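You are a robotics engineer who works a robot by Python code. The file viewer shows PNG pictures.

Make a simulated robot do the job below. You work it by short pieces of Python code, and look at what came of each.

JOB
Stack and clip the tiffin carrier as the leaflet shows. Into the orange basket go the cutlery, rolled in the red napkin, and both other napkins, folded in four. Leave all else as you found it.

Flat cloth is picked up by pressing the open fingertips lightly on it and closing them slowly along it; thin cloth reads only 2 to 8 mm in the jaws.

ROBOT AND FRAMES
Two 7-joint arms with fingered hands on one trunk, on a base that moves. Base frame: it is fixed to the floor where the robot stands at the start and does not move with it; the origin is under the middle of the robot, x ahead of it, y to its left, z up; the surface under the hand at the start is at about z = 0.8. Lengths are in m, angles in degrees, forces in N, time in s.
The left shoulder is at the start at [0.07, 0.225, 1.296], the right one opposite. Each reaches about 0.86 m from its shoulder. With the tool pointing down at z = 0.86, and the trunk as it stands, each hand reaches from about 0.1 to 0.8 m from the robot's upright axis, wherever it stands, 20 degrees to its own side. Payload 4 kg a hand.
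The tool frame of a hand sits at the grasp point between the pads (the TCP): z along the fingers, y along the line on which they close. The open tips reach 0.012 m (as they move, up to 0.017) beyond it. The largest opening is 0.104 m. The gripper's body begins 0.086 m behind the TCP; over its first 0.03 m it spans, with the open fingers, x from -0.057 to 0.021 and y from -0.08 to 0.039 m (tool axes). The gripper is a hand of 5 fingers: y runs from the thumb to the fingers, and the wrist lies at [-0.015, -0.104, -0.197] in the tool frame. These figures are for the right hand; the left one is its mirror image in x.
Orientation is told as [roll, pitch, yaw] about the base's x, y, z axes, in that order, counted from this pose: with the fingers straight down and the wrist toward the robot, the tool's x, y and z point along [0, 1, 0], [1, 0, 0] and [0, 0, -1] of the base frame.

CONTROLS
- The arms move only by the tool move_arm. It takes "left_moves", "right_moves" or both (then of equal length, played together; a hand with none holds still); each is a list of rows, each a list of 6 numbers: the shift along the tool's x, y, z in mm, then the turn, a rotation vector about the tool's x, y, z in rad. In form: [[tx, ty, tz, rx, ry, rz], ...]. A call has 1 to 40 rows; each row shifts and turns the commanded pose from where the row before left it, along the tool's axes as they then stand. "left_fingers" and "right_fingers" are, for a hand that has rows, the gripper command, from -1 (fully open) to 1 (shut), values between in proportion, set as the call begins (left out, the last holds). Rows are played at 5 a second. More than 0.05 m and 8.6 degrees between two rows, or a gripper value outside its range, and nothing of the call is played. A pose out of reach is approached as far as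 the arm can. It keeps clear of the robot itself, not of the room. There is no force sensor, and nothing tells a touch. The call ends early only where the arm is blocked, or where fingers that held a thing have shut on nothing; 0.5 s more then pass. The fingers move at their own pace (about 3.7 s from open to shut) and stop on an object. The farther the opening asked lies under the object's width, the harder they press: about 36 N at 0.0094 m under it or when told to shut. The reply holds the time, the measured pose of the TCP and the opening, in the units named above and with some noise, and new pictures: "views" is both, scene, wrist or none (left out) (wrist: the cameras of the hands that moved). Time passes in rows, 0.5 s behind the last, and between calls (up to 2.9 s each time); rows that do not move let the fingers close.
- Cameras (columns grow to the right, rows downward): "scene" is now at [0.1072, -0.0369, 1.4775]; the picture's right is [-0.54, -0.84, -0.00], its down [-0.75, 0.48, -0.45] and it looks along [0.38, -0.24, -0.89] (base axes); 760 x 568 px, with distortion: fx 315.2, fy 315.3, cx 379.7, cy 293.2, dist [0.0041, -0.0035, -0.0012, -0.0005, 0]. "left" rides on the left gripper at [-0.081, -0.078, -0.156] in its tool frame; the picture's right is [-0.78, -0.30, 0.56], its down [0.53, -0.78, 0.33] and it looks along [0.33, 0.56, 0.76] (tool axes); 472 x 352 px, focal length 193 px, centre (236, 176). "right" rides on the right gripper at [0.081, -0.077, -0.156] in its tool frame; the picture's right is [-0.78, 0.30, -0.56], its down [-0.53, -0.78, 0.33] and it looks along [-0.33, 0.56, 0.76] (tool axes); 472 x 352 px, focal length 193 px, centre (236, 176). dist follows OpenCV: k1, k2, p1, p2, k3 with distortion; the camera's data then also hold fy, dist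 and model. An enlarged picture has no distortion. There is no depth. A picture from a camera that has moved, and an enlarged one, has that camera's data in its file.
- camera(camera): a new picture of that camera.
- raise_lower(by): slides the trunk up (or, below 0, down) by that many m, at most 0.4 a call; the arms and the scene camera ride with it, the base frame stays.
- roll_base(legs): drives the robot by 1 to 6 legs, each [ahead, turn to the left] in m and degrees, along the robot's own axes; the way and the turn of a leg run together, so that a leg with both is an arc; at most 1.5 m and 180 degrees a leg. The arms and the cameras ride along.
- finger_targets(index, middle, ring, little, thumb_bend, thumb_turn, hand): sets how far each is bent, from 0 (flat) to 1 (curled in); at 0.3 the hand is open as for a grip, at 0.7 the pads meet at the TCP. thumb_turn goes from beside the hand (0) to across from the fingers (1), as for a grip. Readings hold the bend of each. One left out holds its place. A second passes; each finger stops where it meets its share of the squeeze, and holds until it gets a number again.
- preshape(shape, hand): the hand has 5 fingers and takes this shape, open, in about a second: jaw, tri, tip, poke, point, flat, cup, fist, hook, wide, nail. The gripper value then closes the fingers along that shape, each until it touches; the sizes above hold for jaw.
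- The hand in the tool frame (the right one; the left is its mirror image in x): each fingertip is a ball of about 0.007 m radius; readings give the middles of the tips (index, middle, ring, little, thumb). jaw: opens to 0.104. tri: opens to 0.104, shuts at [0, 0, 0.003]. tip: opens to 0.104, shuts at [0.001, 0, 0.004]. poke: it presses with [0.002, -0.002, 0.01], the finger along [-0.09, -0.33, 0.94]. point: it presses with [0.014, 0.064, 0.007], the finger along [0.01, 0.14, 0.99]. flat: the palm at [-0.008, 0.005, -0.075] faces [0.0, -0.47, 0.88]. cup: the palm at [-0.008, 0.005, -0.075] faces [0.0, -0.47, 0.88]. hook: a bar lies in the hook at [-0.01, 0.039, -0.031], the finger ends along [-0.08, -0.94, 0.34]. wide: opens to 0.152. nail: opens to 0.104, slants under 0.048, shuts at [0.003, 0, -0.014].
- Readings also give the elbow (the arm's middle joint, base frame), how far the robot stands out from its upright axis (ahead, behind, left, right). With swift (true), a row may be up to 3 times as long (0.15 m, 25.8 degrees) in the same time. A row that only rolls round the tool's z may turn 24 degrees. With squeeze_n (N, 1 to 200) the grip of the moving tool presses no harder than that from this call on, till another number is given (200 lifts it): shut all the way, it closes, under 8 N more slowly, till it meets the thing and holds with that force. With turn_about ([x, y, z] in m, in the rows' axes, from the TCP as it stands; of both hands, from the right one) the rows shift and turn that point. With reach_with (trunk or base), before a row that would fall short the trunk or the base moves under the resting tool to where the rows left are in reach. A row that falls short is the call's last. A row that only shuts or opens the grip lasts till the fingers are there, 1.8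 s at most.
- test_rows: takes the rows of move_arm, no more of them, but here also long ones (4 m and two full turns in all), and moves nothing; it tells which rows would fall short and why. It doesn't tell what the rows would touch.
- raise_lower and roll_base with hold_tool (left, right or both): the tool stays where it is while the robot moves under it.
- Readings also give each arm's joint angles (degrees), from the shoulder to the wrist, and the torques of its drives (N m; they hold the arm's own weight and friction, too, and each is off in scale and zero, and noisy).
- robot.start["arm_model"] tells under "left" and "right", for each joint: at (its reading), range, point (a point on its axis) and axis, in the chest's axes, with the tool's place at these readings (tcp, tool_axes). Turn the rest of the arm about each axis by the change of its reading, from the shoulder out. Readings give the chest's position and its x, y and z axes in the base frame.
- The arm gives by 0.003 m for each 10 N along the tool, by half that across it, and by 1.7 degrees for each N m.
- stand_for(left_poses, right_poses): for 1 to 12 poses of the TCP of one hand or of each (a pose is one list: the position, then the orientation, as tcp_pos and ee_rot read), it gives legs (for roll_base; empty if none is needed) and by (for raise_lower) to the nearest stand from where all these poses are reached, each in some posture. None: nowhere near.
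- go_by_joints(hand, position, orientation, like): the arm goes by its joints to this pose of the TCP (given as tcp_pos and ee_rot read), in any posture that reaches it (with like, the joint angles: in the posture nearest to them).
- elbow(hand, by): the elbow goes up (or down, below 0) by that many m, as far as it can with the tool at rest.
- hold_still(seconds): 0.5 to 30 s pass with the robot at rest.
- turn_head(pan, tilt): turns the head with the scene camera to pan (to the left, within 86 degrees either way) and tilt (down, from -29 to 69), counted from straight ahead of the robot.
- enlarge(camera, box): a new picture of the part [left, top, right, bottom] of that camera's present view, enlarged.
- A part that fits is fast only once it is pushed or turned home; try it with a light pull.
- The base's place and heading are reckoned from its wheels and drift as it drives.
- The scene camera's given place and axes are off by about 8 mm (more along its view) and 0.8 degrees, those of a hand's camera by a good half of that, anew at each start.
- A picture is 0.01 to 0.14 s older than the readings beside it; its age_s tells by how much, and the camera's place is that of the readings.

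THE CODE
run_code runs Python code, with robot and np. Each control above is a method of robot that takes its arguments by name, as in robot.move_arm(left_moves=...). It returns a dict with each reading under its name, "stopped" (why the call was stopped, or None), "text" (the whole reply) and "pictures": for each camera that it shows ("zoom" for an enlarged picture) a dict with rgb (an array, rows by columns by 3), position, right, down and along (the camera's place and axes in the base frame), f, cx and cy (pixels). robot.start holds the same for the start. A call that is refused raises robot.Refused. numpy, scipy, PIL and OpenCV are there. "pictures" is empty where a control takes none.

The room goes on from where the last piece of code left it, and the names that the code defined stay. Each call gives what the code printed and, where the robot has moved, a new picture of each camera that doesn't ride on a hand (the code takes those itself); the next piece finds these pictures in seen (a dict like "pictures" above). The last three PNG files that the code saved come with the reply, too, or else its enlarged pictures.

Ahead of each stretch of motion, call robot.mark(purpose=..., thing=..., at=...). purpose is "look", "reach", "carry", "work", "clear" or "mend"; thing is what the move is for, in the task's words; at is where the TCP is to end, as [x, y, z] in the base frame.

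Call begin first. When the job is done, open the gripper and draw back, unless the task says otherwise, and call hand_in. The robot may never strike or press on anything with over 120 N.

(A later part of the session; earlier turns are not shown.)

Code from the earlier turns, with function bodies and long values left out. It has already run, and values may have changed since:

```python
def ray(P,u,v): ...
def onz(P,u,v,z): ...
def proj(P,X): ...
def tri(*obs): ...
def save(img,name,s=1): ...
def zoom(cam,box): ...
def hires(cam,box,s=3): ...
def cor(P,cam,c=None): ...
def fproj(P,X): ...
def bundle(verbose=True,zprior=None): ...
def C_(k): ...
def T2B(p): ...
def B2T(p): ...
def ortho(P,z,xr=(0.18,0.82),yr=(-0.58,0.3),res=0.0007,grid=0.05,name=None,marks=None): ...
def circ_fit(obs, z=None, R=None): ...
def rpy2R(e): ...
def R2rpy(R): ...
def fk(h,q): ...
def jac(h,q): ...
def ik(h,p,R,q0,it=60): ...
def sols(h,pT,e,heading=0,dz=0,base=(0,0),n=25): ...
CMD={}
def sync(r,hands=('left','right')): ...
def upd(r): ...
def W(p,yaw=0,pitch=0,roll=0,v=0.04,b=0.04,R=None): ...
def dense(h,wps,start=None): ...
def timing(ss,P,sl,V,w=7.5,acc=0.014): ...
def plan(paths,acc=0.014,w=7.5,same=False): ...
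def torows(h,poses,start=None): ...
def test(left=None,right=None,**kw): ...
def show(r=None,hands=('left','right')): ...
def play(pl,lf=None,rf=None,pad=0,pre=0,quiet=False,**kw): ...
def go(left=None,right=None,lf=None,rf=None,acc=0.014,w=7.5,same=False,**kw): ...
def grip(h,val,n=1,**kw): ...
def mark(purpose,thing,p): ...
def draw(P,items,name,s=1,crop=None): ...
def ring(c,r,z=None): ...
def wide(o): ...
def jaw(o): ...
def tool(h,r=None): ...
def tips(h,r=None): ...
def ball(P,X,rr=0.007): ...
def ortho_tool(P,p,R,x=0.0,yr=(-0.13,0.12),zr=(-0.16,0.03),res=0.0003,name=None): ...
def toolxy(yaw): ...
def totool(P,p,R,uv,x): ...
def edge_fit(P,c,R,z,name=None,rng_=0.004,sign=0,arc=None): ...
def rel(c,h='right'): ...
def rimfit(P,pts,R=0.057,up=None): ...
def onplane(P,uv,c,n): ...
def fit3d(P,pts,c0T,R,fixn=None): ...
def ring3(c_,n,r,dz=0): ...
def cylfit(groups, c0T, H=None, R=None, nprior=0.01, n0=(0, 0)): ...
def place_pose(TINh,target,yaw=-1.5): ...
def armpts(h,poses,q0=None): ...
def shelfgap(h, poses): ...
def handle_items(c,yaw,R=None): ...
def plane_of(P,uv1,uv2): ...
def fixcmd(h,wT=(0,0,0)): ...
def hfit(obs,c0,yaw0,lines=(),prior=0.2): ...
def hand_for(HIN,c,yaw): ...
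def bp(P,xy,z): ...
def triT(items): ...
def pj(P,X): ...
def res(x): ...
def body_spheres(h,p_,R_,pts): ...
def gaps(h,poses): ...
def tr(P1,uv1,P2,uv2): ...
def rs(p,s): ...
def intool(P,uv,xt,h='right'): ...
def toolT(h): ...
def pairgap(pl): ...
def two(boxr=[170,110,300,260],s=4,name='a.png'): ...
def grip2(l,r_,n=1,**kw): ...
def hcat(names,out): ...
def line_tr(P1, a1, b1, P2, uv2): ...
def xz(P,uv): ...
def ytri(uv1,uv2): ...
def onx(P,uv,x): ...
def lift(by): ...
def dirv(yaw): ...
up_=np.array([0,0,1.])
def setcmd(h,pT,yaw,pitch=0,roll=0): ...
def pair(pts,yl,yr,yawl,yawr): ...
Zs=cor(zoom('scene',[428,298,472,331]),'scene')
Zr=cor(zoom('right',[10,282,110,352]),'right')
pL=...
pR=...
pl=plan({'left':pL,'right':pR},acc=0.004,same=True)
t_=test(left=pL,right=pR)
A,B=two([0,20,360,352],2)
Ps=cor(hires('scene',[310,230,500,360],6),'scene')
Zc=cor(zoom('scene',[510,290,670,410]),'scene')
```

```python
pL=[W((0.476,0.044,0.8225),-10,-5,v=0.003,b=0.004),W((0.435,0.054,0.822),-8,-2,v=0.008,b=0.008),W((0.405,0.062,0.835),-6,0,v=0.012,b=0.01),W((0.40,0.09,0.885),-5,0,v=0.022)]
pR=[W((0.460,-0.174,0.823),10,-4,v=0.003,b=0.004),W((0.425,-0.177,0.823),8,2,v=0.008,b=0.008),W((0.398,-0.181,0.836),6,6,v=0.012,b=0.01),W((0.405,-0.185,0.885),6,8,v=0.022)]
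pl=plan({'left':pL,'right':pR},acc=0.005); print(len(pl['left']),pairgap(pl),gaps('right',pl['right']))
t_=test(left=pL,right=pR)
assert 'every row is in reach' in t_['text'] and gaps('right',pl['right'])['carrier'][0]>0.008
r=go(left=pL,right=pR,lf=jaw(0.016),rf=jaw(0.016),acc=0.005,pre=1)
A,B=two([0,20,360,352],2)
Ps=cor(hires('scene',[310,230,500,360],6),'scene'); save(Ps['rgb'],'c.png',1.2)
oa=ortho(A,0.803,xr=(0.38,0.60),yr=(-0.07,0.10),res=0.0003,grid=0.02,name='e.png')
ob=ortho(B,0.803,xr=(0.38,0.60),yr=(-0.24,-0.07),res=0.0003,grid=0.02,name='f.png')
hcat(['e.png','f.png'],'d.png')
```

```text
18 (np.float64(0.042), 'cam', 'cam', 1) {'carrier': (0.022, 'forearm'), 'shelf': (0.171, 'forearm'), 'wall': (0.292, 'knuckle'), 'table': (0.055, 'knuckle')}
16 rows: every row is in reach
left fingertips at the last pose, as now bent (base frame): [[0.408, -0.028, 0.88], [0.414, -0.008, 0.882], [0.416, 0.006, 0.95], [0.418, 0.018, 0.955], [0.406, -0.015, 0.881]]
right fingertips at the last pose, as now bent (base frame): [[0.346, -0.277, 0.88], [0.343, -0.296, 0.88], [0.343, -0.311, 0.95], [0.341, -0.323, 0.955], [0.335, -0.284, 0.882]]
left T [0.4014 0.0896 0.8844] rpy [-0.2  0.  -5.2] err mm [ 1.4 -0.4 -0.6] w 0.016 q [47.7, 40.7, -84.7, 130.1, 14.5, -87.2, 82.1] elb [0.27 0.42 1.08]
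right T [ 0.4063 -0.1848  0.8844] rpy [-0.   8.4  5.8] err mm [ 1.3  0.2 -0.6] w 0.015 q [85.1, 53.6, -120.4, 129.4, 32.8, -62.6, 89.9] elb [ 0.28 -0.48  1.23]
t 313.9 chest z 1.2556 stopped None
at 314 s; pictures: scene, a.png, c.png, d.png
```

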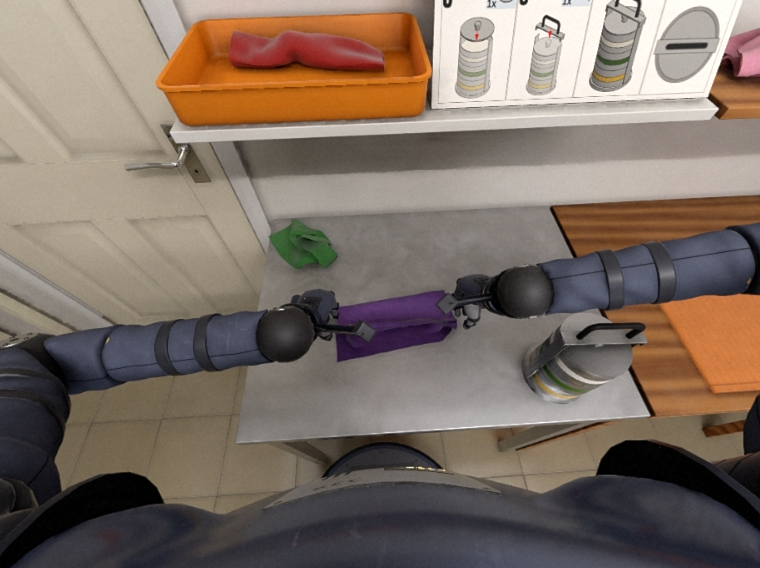

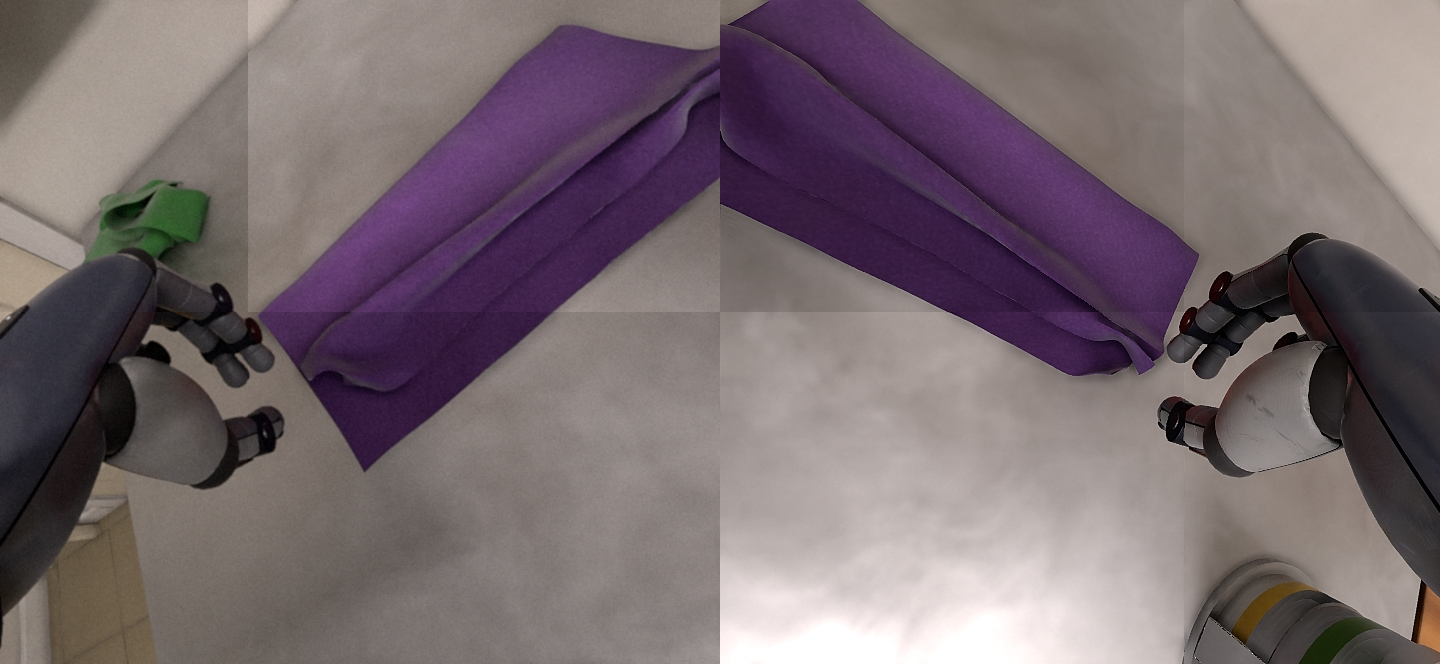

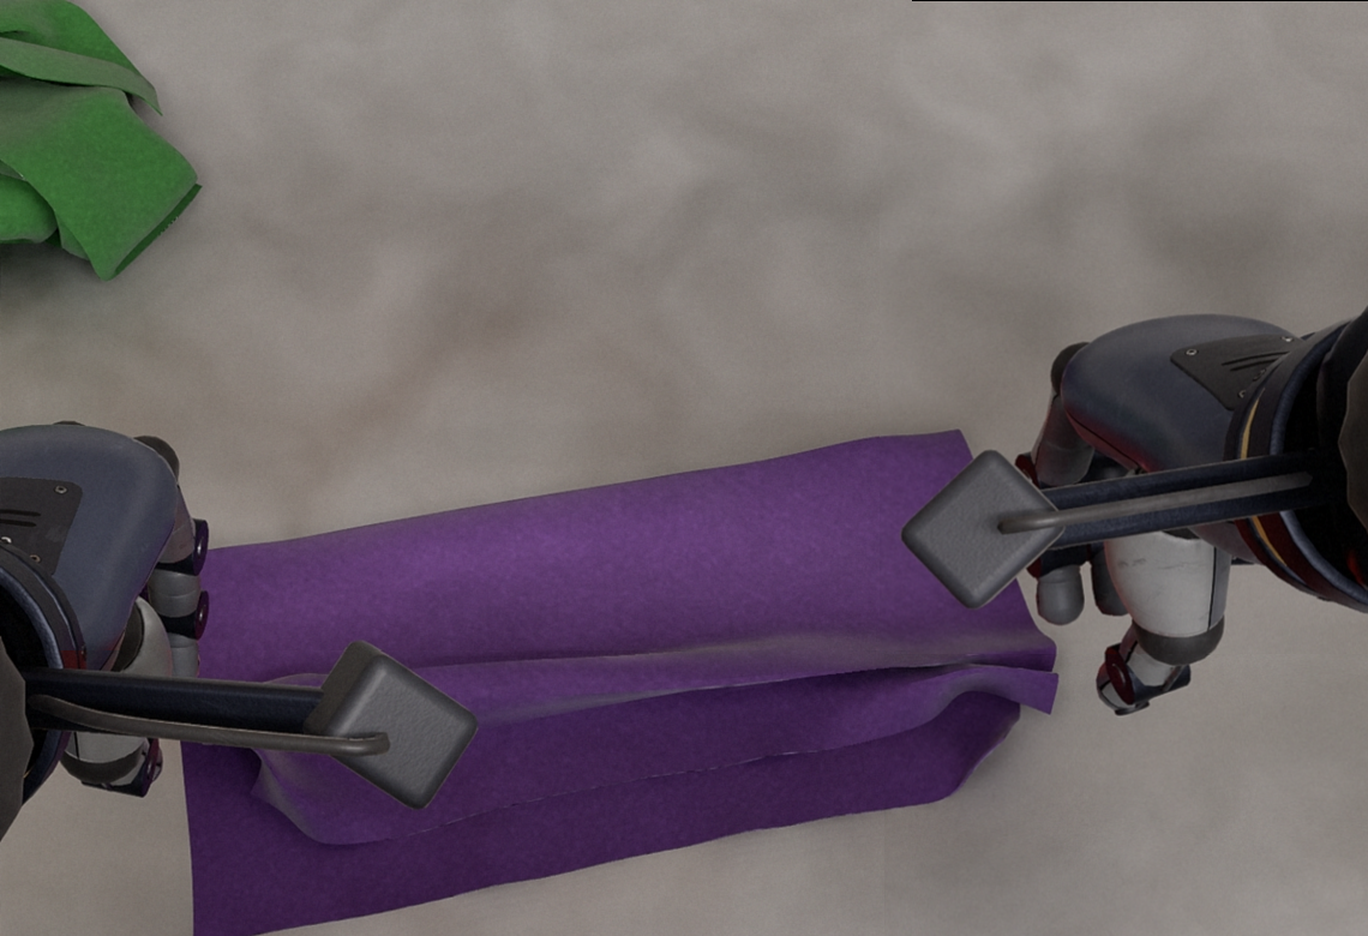

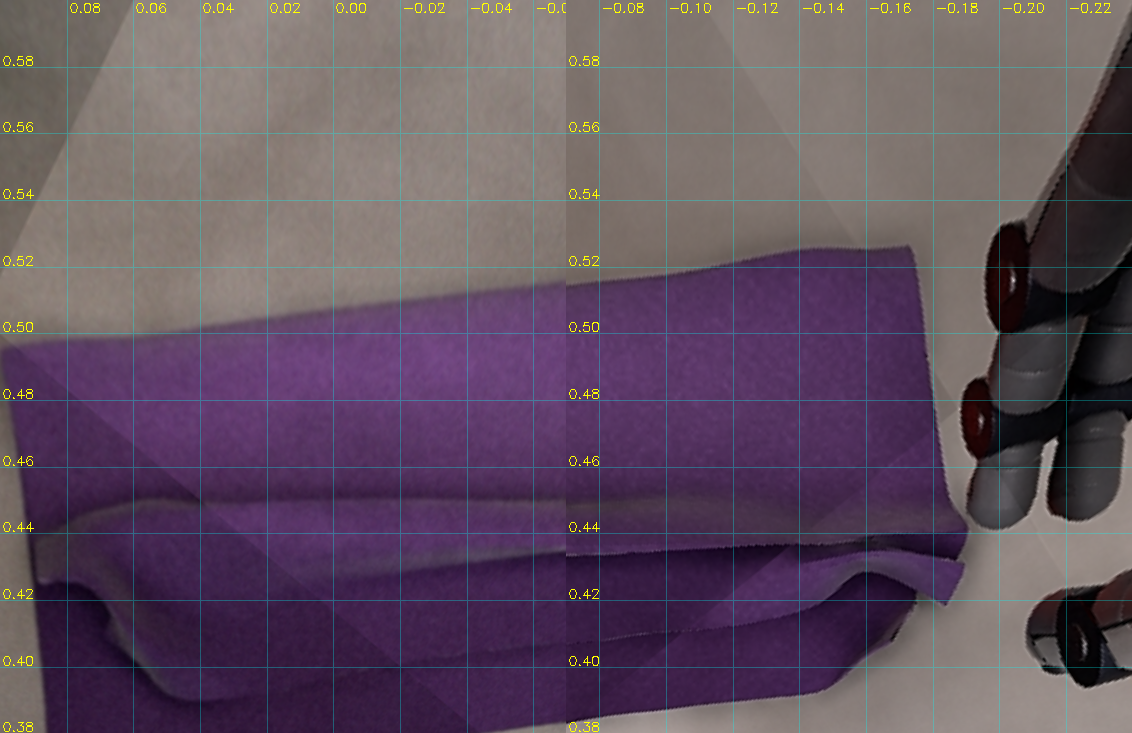

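```python
Zl=cor(zoom('left',[120,160,240,260]),'left'); Zr=cor(zoom('right',[155,135,255,220]),'right')
save(Zl['rgb'],'a.png',2.2); save(Zr['rgb'],'b.png',2.2)
Ps=cor(hires('scene',[320,270,480,375],6),'scene')
o=ortho(Ps,0.805,xr=(0.34,0.55),yr=(-0.22,0.12),res=0.00028,grid=0.02,name='c.png')
```

```text
at 314 s; pictures: a.png, b.png, c.png
```

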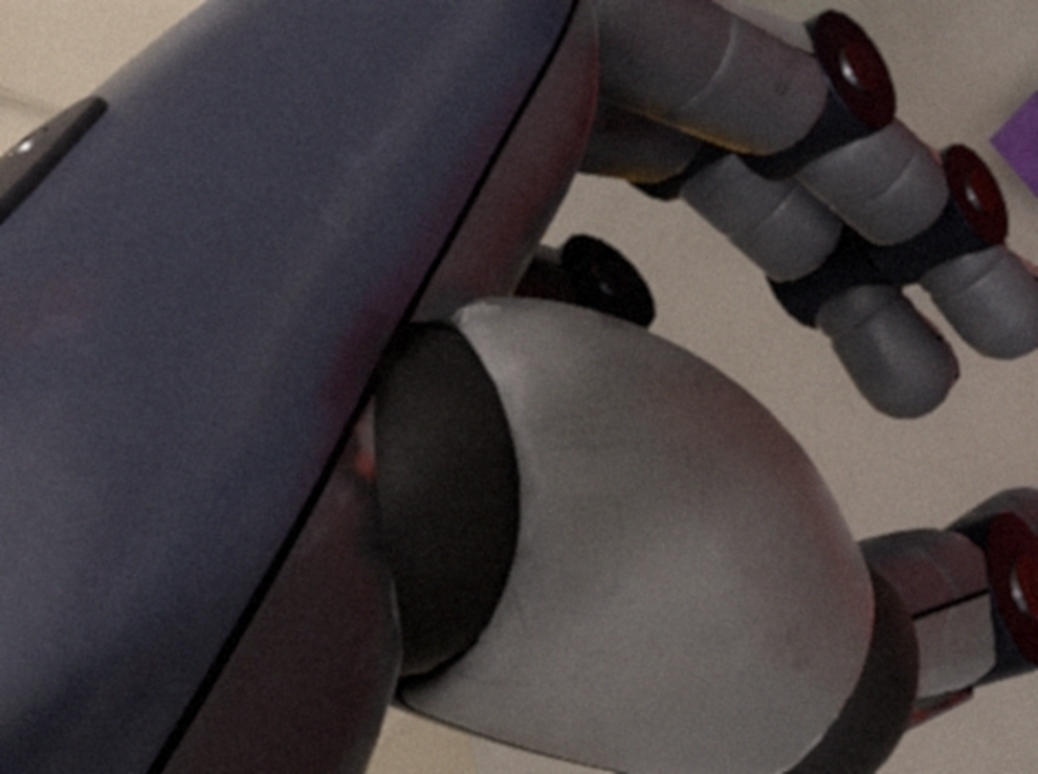

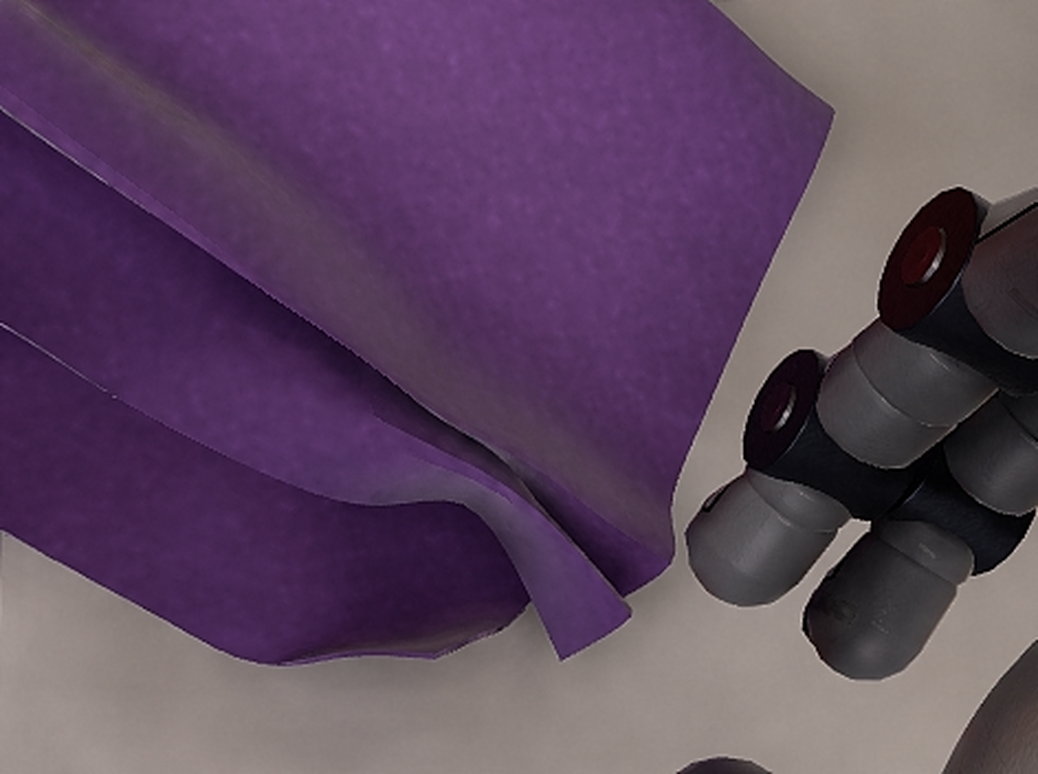

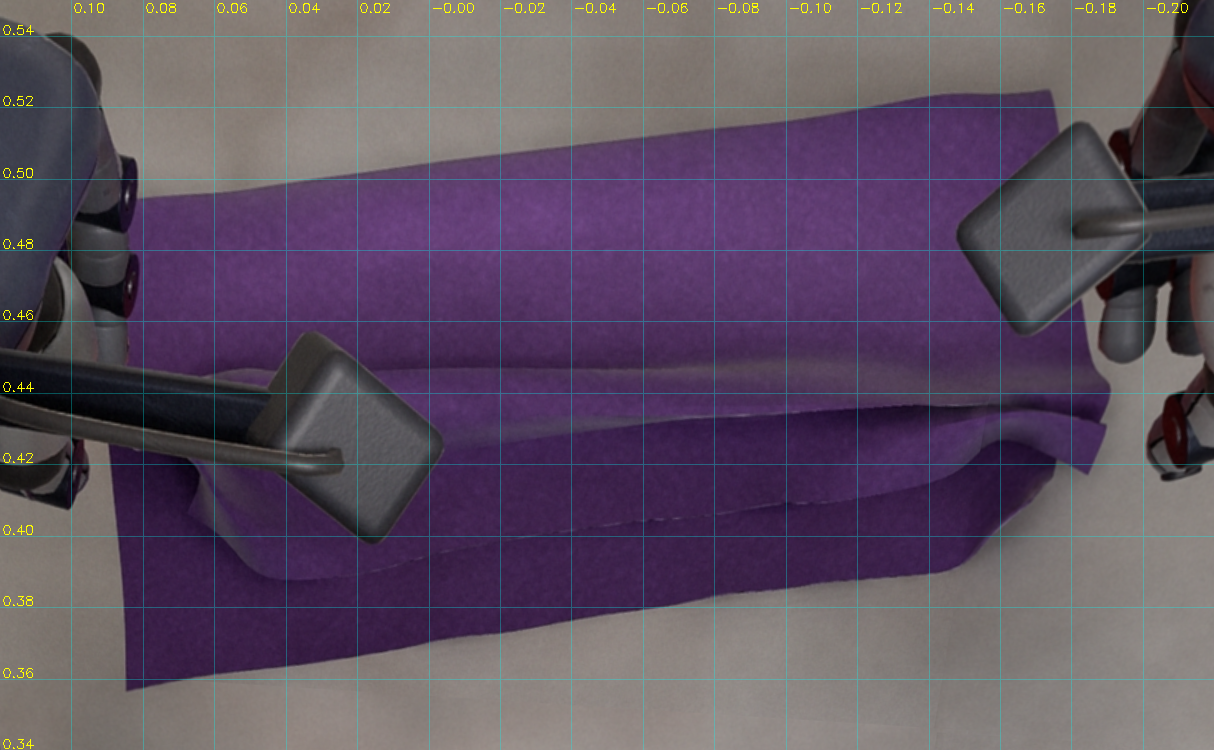

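```python
Zl=cor(zoom('left',[232,165,352,262]),'left')
save(Zl['rgb'],'a.png',2.2); save(Ps['rgb'],'b.png',1.3)
```

```text
at 314 s; pictures: a.png, b.png
```

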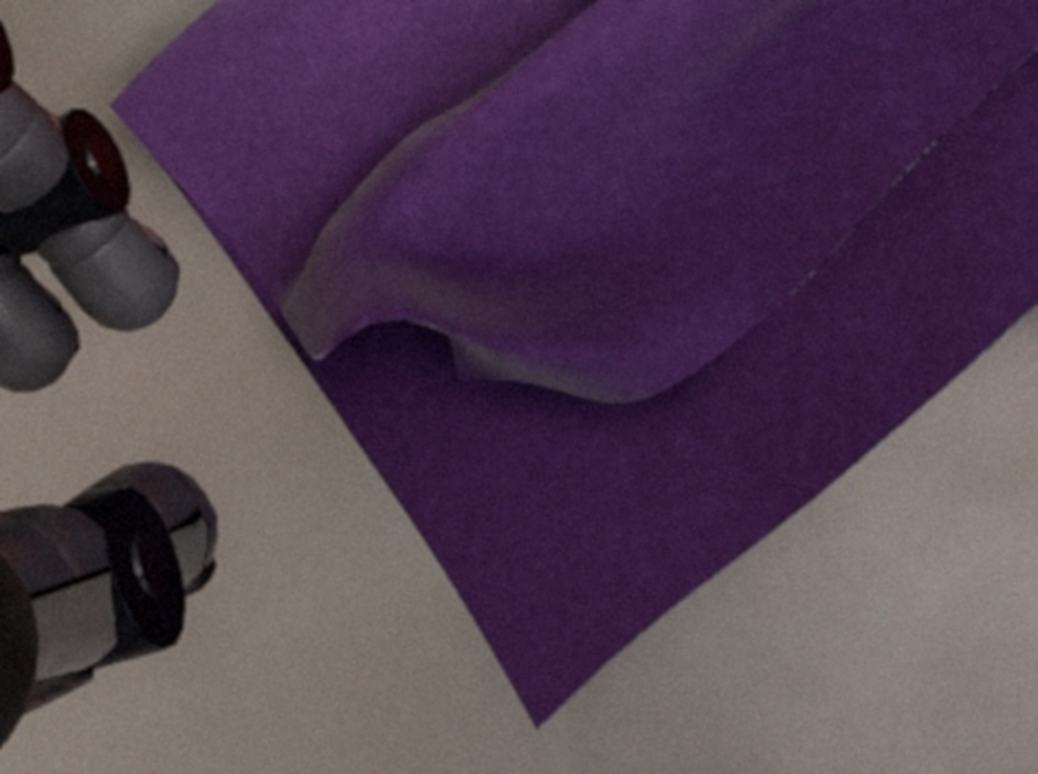

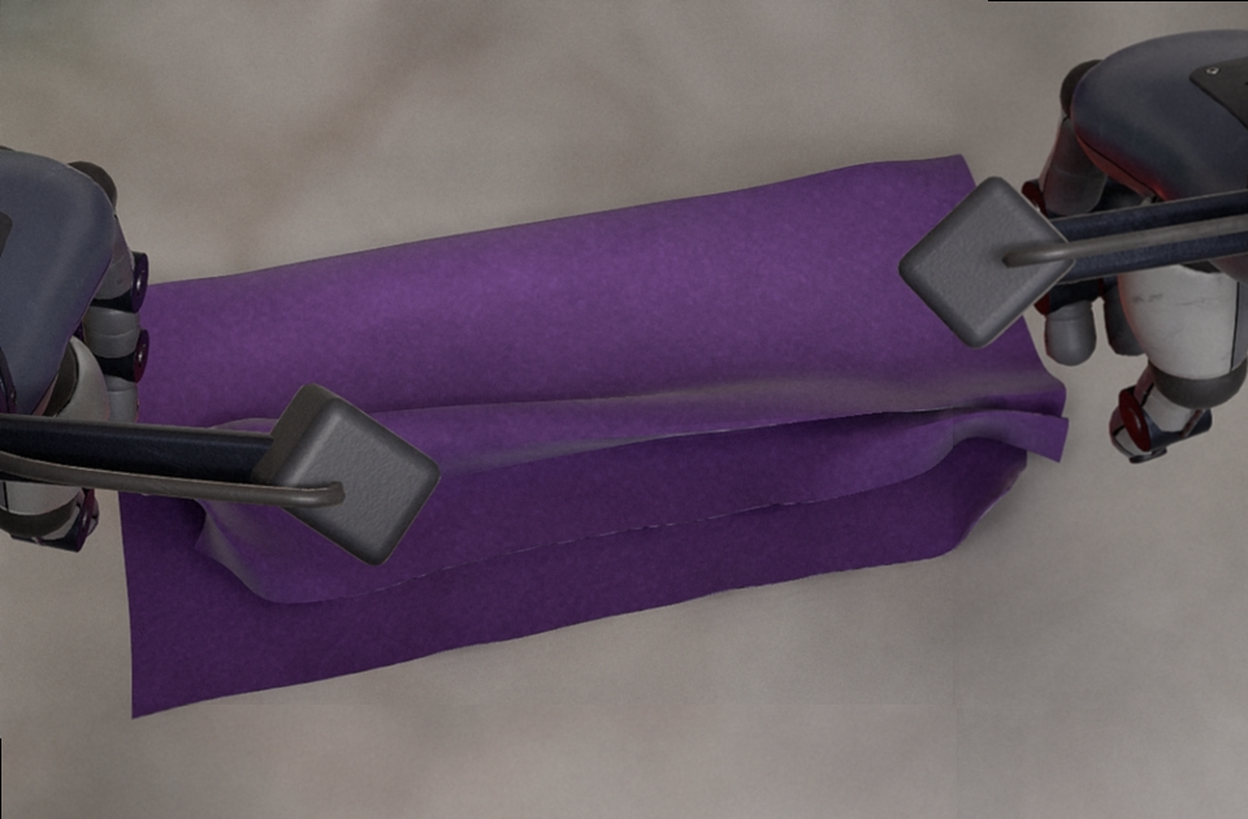

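```python
mark('mend','purple napkin',(0.43,-0.135,0.813))
yL=-22; yR=27
cL=np.array([0.400,0.043,0.8130])+dirv(yL)*0.0325; cR=np.array([0.422,-0.142,0.8133])+dirv(yR)*0.0315
pL=[W(cL+up_*0.03,yL,0,v=0.02,b=0.015),W(cL,yL,0,v=0.007)]
pR=[W(cR+up_*0.03,yR,0,v=0.02,b=0.015),W(cR,yR,0,v=0.007)]
qL=[W(cL-dirv(yL)*0.022,yL,0,v=0.0027)]; qR=[W(cR-dirv(yR)*0.020,yR,0,v=0.0027)]
pl=plan({'left':pL+qL,'right':pR+qR},acc=0.008); g=gaps('right',pl['right']); print(pairgap(pl),g)
t_=test(left=pL+qL,right=pR+qR)
assert 'every row is in reach' in t_['text'] and g['carrier'][0]>0.0
r=go(left=pL,right=pR,lf=jaw(0.051),rf=jaw(0.049),acc=0.008)
for h in ('left','right'): print(h,np.round([B2T(t) for t in tips(h)],4)[[0,1,4]])
print(gaps('right',[CMD['right']]))
A,B=two([100,70,330,300],3)
```

```text
(np.float64(0.029), 'cam', 'cam', 7) {'carrier': (0.003, 'forearm'), 'shelf': (0.193, 'forearm'), 'wall': (0.296, 'knuckle'), 'table': (0.046, 'knuckle')}
17 rows: every row is in reach
left fingertips at the last pose, as now bent (base frame): [[0.412, -0.087, 0.809], [0.423, -0.074, 0.809], [0.416, -0.047, 0.868], [0.422, -0.037, 0.875], [0.393, -0.061, 0.81]]
right fingertips at the last pose, as now bent (base frame): [[0.395, -0.235, 0.808], [0.398, -0.252, 0.808], [0.38, -0.272, 0.867], [0.382, -0.283, 0.874], [0.366, -0.25, 0.809]]
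left T [0.4314 0.0306 0.8128] rpy [ -0.4   0.3 -21.7] err mm [ 1.3 -0.2 -0.2] w 0.05 q [47.8, 32.9, -89.8, 112.4, 14.0, -66.9, 70.0] elb [0.29 0.39 1.06]
right T [ 0.4518 -0.1277  0.8129] rpy [ 0.1  0.4 26.7] err mm [ 1.7 -0.  -0.4] w 0.0478 q [75.8, 43.2, -121.4, 113.2, 16.3, -44.2, 83.3] elb [ 0.31 -0.44  1.18]
t 316.4 chest z 1.2542 stopped None
left [[0.4574 0.0102 0.8093]
 [0.4643 0.0257 0.8087]
 [0.4    0.0432 0.8097]]
right [[ 0.4758 -0.1054  0.8088]
 [ 0.4837 -0.1212  0.8089]
 [ 0.4215 -0.142   0.8102]]
{'carrier': (0.01, 'forearm'), 'shelf': (0.196, 'forearm'), 'wall': (0.296, 'knuckle'), 'table': (0.046, 'knuckle')}
at 316 s; pictures: scene, a.png
```

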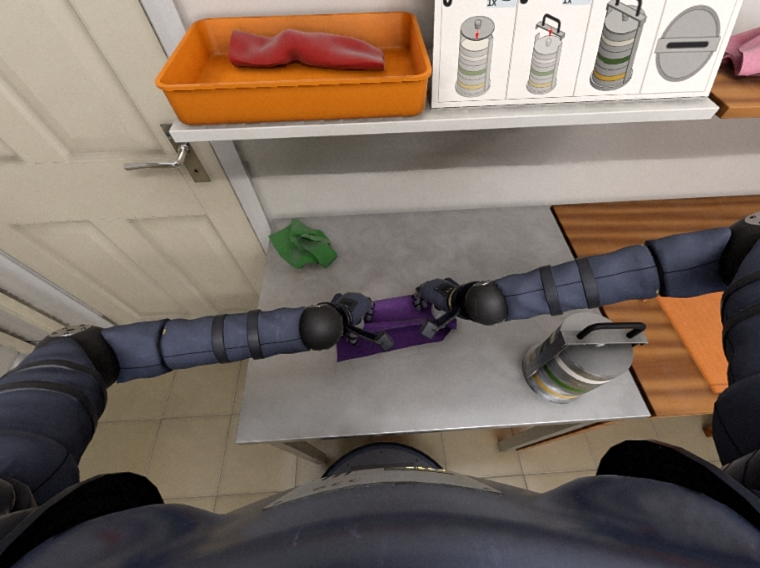

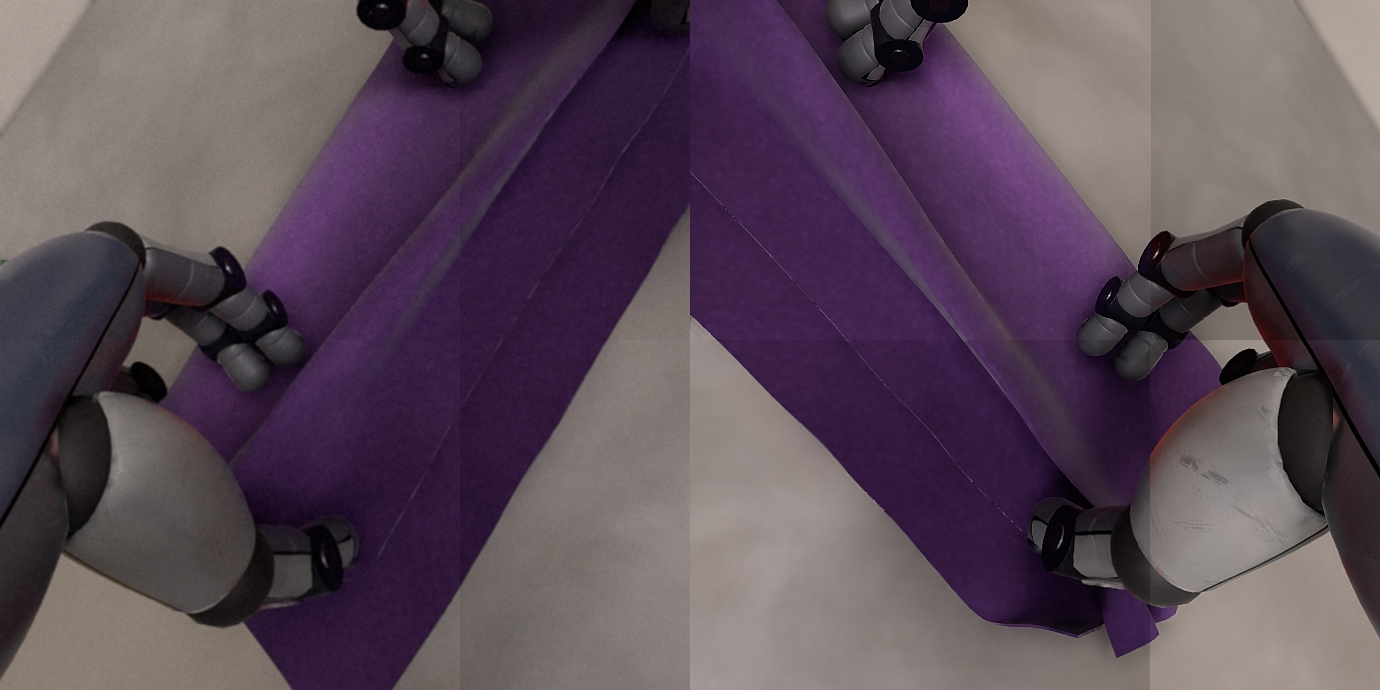

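```python
dz=up_*0.0008
qL=[W(cL-dz-dirv(yL)*0.002,yL,-0.2,v=0.002,b=0.001),W(cL-dz-dirv(yL)*0.022,yL,-0.6,v=0.0027)]; qR=[W(cR-dz-dirv(yR)*0.002,yR,-0.2,v=0.002,b=0.001),W(cR-dz-dirv(yR)*0.019,yR,-0.6,v=0.0027)]
r=go(left=qL,right=qR,lf=jaw(0.094),rf=jaw(0.088))
for h in ('left','right'): print(h,np.round([B2T(t) for t in tips(h)],4)[[0,1,4]])
A,B=two([100,70,330,320],3)
Ps=cor(hires('scene',[320,270,480,375],6),'scene'); save(Ps['rgb'],'b.png',1.3)
```

```text
left T [0.4107 0.0389 0.8127] rpy [ -0.3  -0.3 -21.8] err mm [ 1.  -0.2  0.5] w 0.082 q [45.6, 35.0, -90.3, 116.3, 10.6, -68.3, 71.4] elb [0.27 0.4  1.06]
right T [ 0.434  -0.1366  0.8124] rpy [-0.1 -0.3 26.7] err mm [ 0.9 -0.3 -0.1] w 0.088 q [73.9, 46.3, -121.2, 116.5, 12.3, -45.6, 84.1] elb [ 0.3  -0.45  1.18]
t 318.7 chest z 1.2542 stopped None
left [[0.4524 0.0129 0.8087]
 [0.4624 0.0282 0.8094]
 [0.3676 0.0564 0.8091]]
right [[ 0.4757 -0.1058  0.8085]
 [ 0.4822 -0.1207  0.8081]
 [ 0.3871 -0.1602  0.8087]]
at 319 s; pictures: scene, a.png, b.png
```

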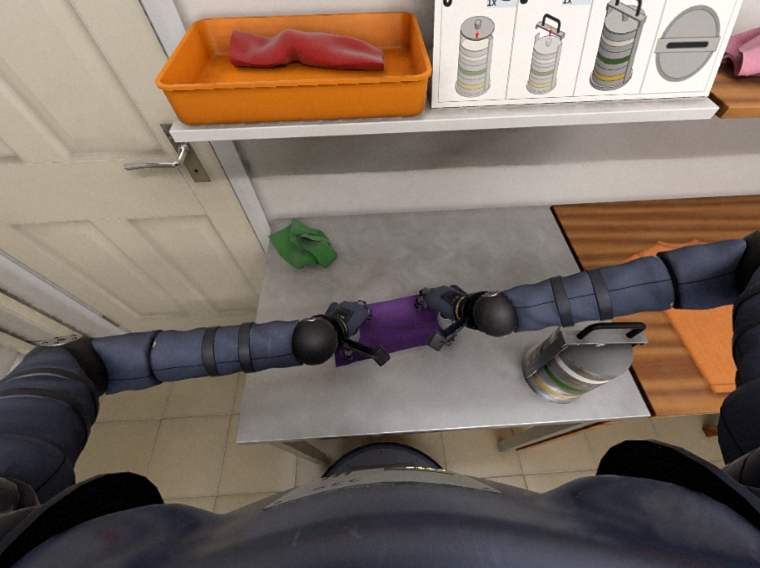

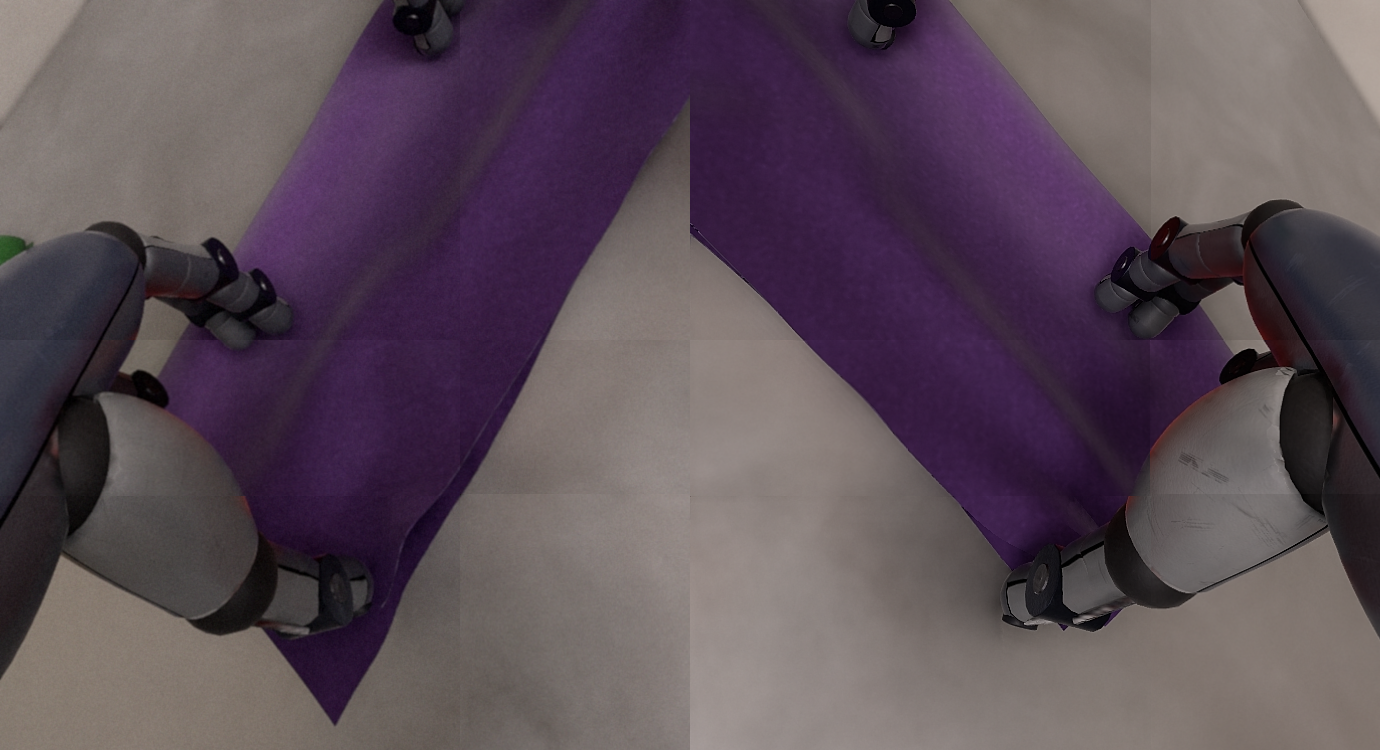

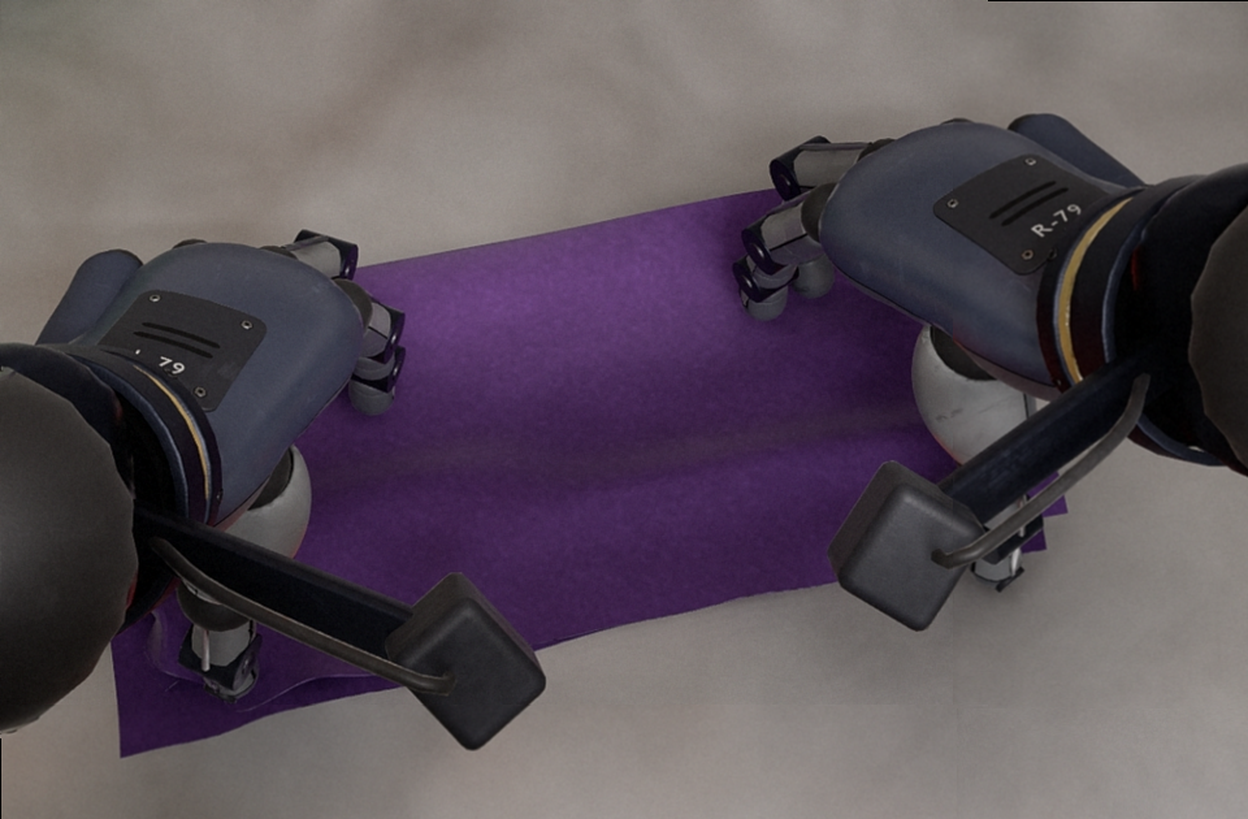

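```python
mark('reach','purple napkin',(0.435,-0.04,0.813))
l0=B2T(CMD['left'][0]); r0=B2T(CMD['right'][0])
pL=[W(l0+up_*0.035,yL,0,v=0.012,b=0.015),W((0.44,0.15,0.89),-12,0,v=0.03,b=0.04),W((0.48,0.26,0.89),-10,0,v=0.03)]
pR=[W(r0+up_*0.035,yR,0,v=0.012,b=0.015),W((0.45,-0.115,0.875),55,0,v=0.02,b=0.03),W((0.44,-0.065,0.87),98,0,v=0.02)]
pl=plan({'left':pL,'right':pR},acc=0.01); g=gaps('right',pl['right']); print(len(pl['left']),pairgap(pl),g)
t_=test(left=pL,right=pR)
assert 'every row is in reach' in t_['text'] and g['carrier'][0]>0.0
r=go(left=pL,right=pR,acc=0.01)
B=cor(hires('right',[0,0,400,352],3),'right'); save(B['rgb'],'a.png',1)
Ps=cor(hires('scene',[320,270,480,375],6),'scene')
oa=ortho(Ps,0.803,xr=(0.32,0.55),yr=(-0.22,0.12),res=0.0003,grid=0.02,name='b.png')
ob=ortho(B,0.803,xr=(0.32,0.55),yr=(-0.22,0.12),res=0.0003,grid=0.02,name='c.png')
```

```text
14 (np.float64(0.046), 'cam', 'cam', 2) {'carrier': (0.004, 'forearm'), 'shelf': (0.103, 'forearm'), 'wall': (0.294, 'knuckle'), 'table': (0.051, 'knuckle')}
14 rows: every row is in reach
left fingertips at the last pose, as now bent (base frame): [[0.572, 0.096, 0.885], [0.583, 0.109, 0.885], [0.538, 0.149, 0.948], [0.541, 0.16, 0.954], [0.491, 0.143, 0.886]]
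right fingertips at the last pose, as now bent (base frame): [[0.407, -0.128, 0.865], [0.423, -0.131, 0.865], [0.433, -0.189, 0.923], [0.444, -0.192, 0.93], [0.402, -0.231, 0.866]]
STOPPED stopped in row 1 (right hand): the arm was blocked; the commanded pose is now the measured one
left T [0.4103 0.0392 0.8128] rpy [ -0.3  -0.3 -21.8] err mm [0. 0. 0.] w 0.081 q [46.2, 35.0, -91.1, 116.2, 10.5, -68.1, 72.0] elb [0.28 0.4  1.06]
right T [ 0.4446 -0.1319  0.8333] rpy [-0.1 -1.5 26.4] err mm [0. 0. 0.] w 0.0887 q [55.8, 50.8, -95.4, 117.8, 18.9, -50.8, 64.2] elb [ 0.25 -0.47  1.13]
t 321.0 chest z 1.2554 stopped stopped in row 1 (right hand): the arm was blocked; the commanded pose is now the measured one
at 321 s; pictures: scene, a.png, b.png, c.png
```

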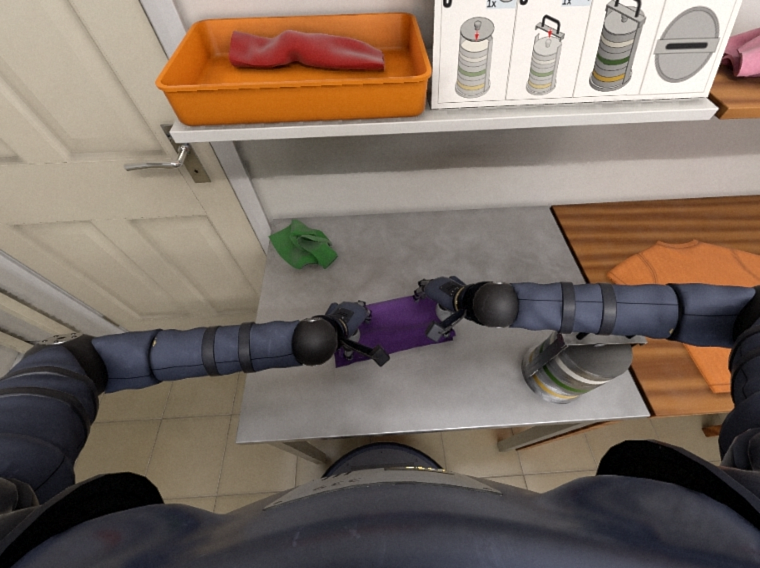

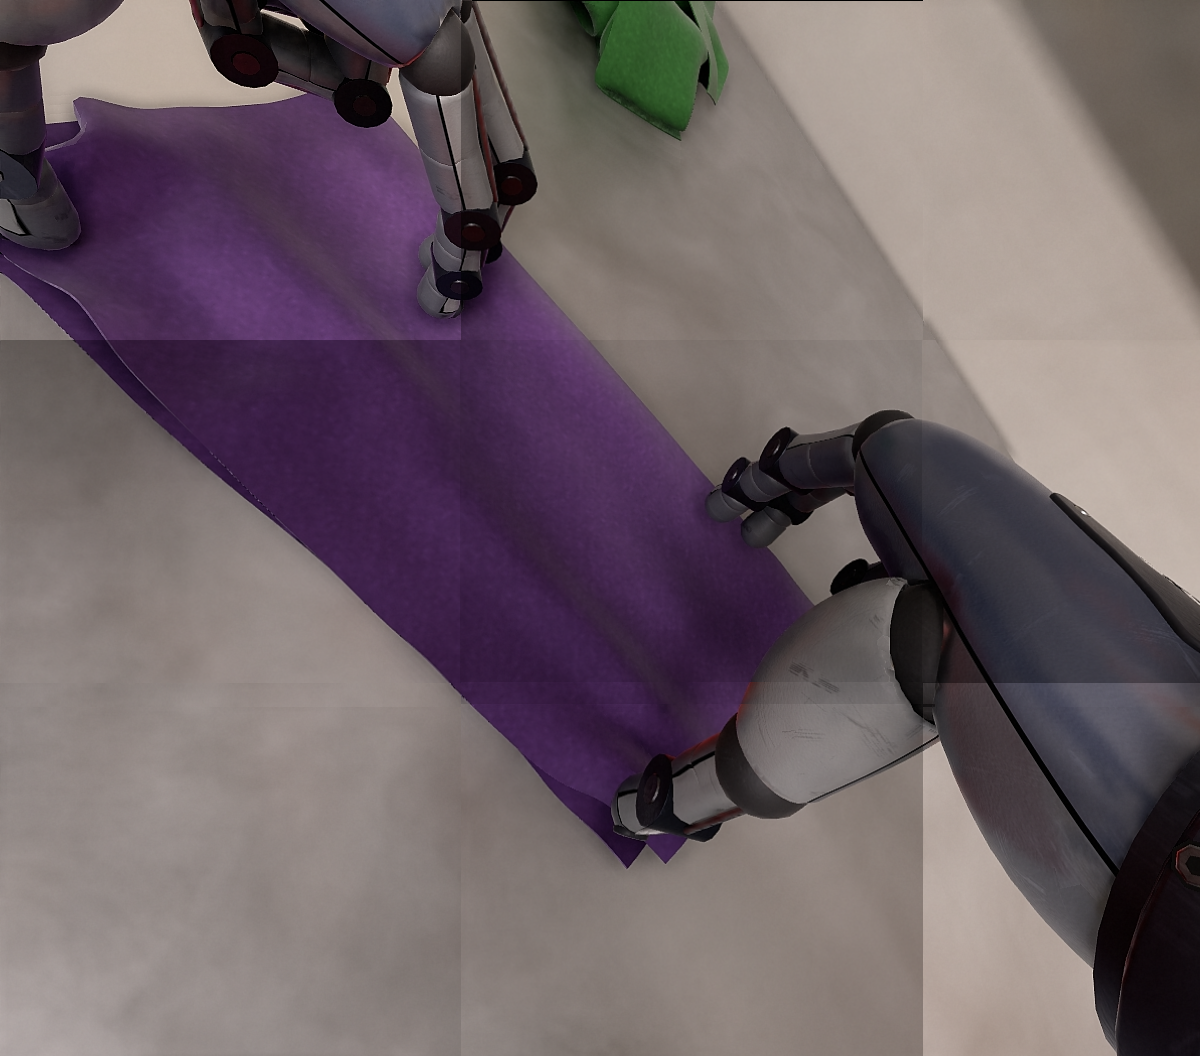

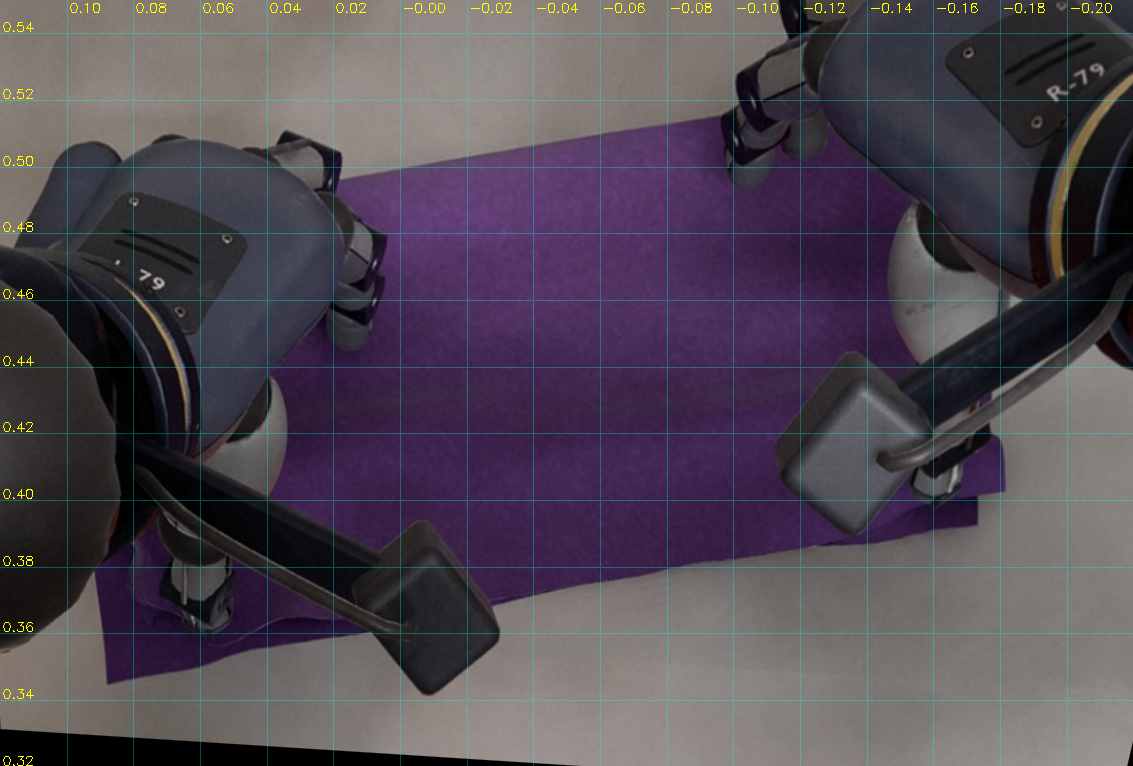

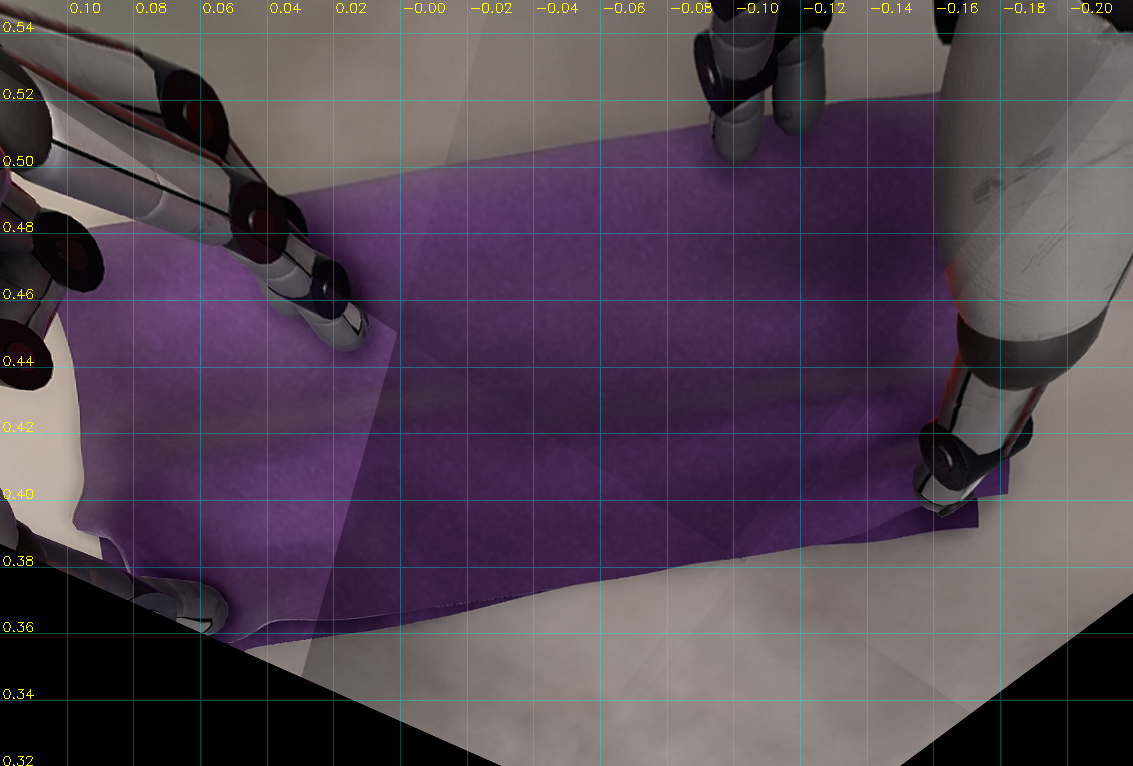

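```python
print(r['text'])
print(gaps('right',[CMD['right']]))
Zc2=cor(zoom('scene',[510,290,670,410]),'scene'); save(Zc2['rgb'],'a.png',1.3)
a=armpts('right',[CMD['right']]); print(np.round([B2T(p) for p in a[0][2]],3))
```

```text
time: 321.0
left_tcp_pos: [0.4061, -0.0705, 0.8128]
left_ee_rot: [-0.3, -0.3, -37.1]
left_width: 0.081
left_shape: tri
left_bend: [0.39, 0.36, 0.96, 0.97, 0.41, 0.99]
left_fingertips: [[-0.0074, 0.047, 0.0046], [0.0091, 0.0511, 0.0039], [0.0251, -0.0073, -0.0576], [0.0362, -0.0086, -0.0625], [0.0003, -0.0466, 0.0034]]
left_joint angles: [46.2, 35.0, -91.1, 116.2, 10.5, -68.1, 72.0]
left_joint torques: [11.48, 0.67, 6.42, 3.87, -0.75, 0.13, -0.03]
left_elbow: [0.37, 0.31, 1.06]
right_tcp_pos: [0.394, -0.2445, 0.8333]
right_ee_rot: [-0.1, -1.5, 11.1]
right_width: 0.0887
right_shape: tri
right_bend: [0.36, 0.36, 0.95, 0.96, 0.35, 0.98]
right_fingertips: [[0.0088, 0.051, 0.0042], [-0.0091, 0.0506, 0.0043], [-0.0253, -0.0073, -0.0553], [-0.0358, -0.008, -0.062], [0.0, -0.0526, 0.0034]]
right_joint angles: [55.8, 50.8, -95.4, 117.8, 18.9, -50.8, 64.2]
right_joint torques: [11.39, 3.37, 5.77, 2.27, -0.35, 0.5, -0.18]
right_elbow: [0.119, -0.519, 1.128]
left joints allow a turn about the tool's z of: [60.0, -100.0]
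right joints allow a turn about the tool's z of: [120.0, -40.0]
trunk travel left (down, up): [-0.75, 0.19]
robot x, y, heading: [-0.0022, -0.0015, -15.6]
stands out: [0.52, 0.27, 0.46, 0.53]
chest position: [0.0002, -0.0002, 1.2554]
chest axes: [[0.9632, -0.2689, -0.0002], [0.2689, 0.9632, 0.0], [0.0002, 0.0, 1.0]]
head pan, tilt: [-3.0, 58.0]
stopped in row 1 (right hand): the arm was blocked; the commanded pose is now the measured one
{'carrier': (-0.008, 'forearm'), 'shelf': (0.222, 'forearm'), 'wall': (0.303, 'knuckle'), 'table': (0.067, 'knuckle')}
[[ 0.069 -0.155  1.255]
 [ 0.069 -0.225  1.255]
 [ 0.12  -0.302  1.22 ]
 [ 0.251 -0.47   1.128]
 [ 0.294 -0.387  1.088]
 [ 0.353 -0.194  1.028]
 [ 0.384 -0.179  0.985]]
at 321 s; pictures: a.png
```

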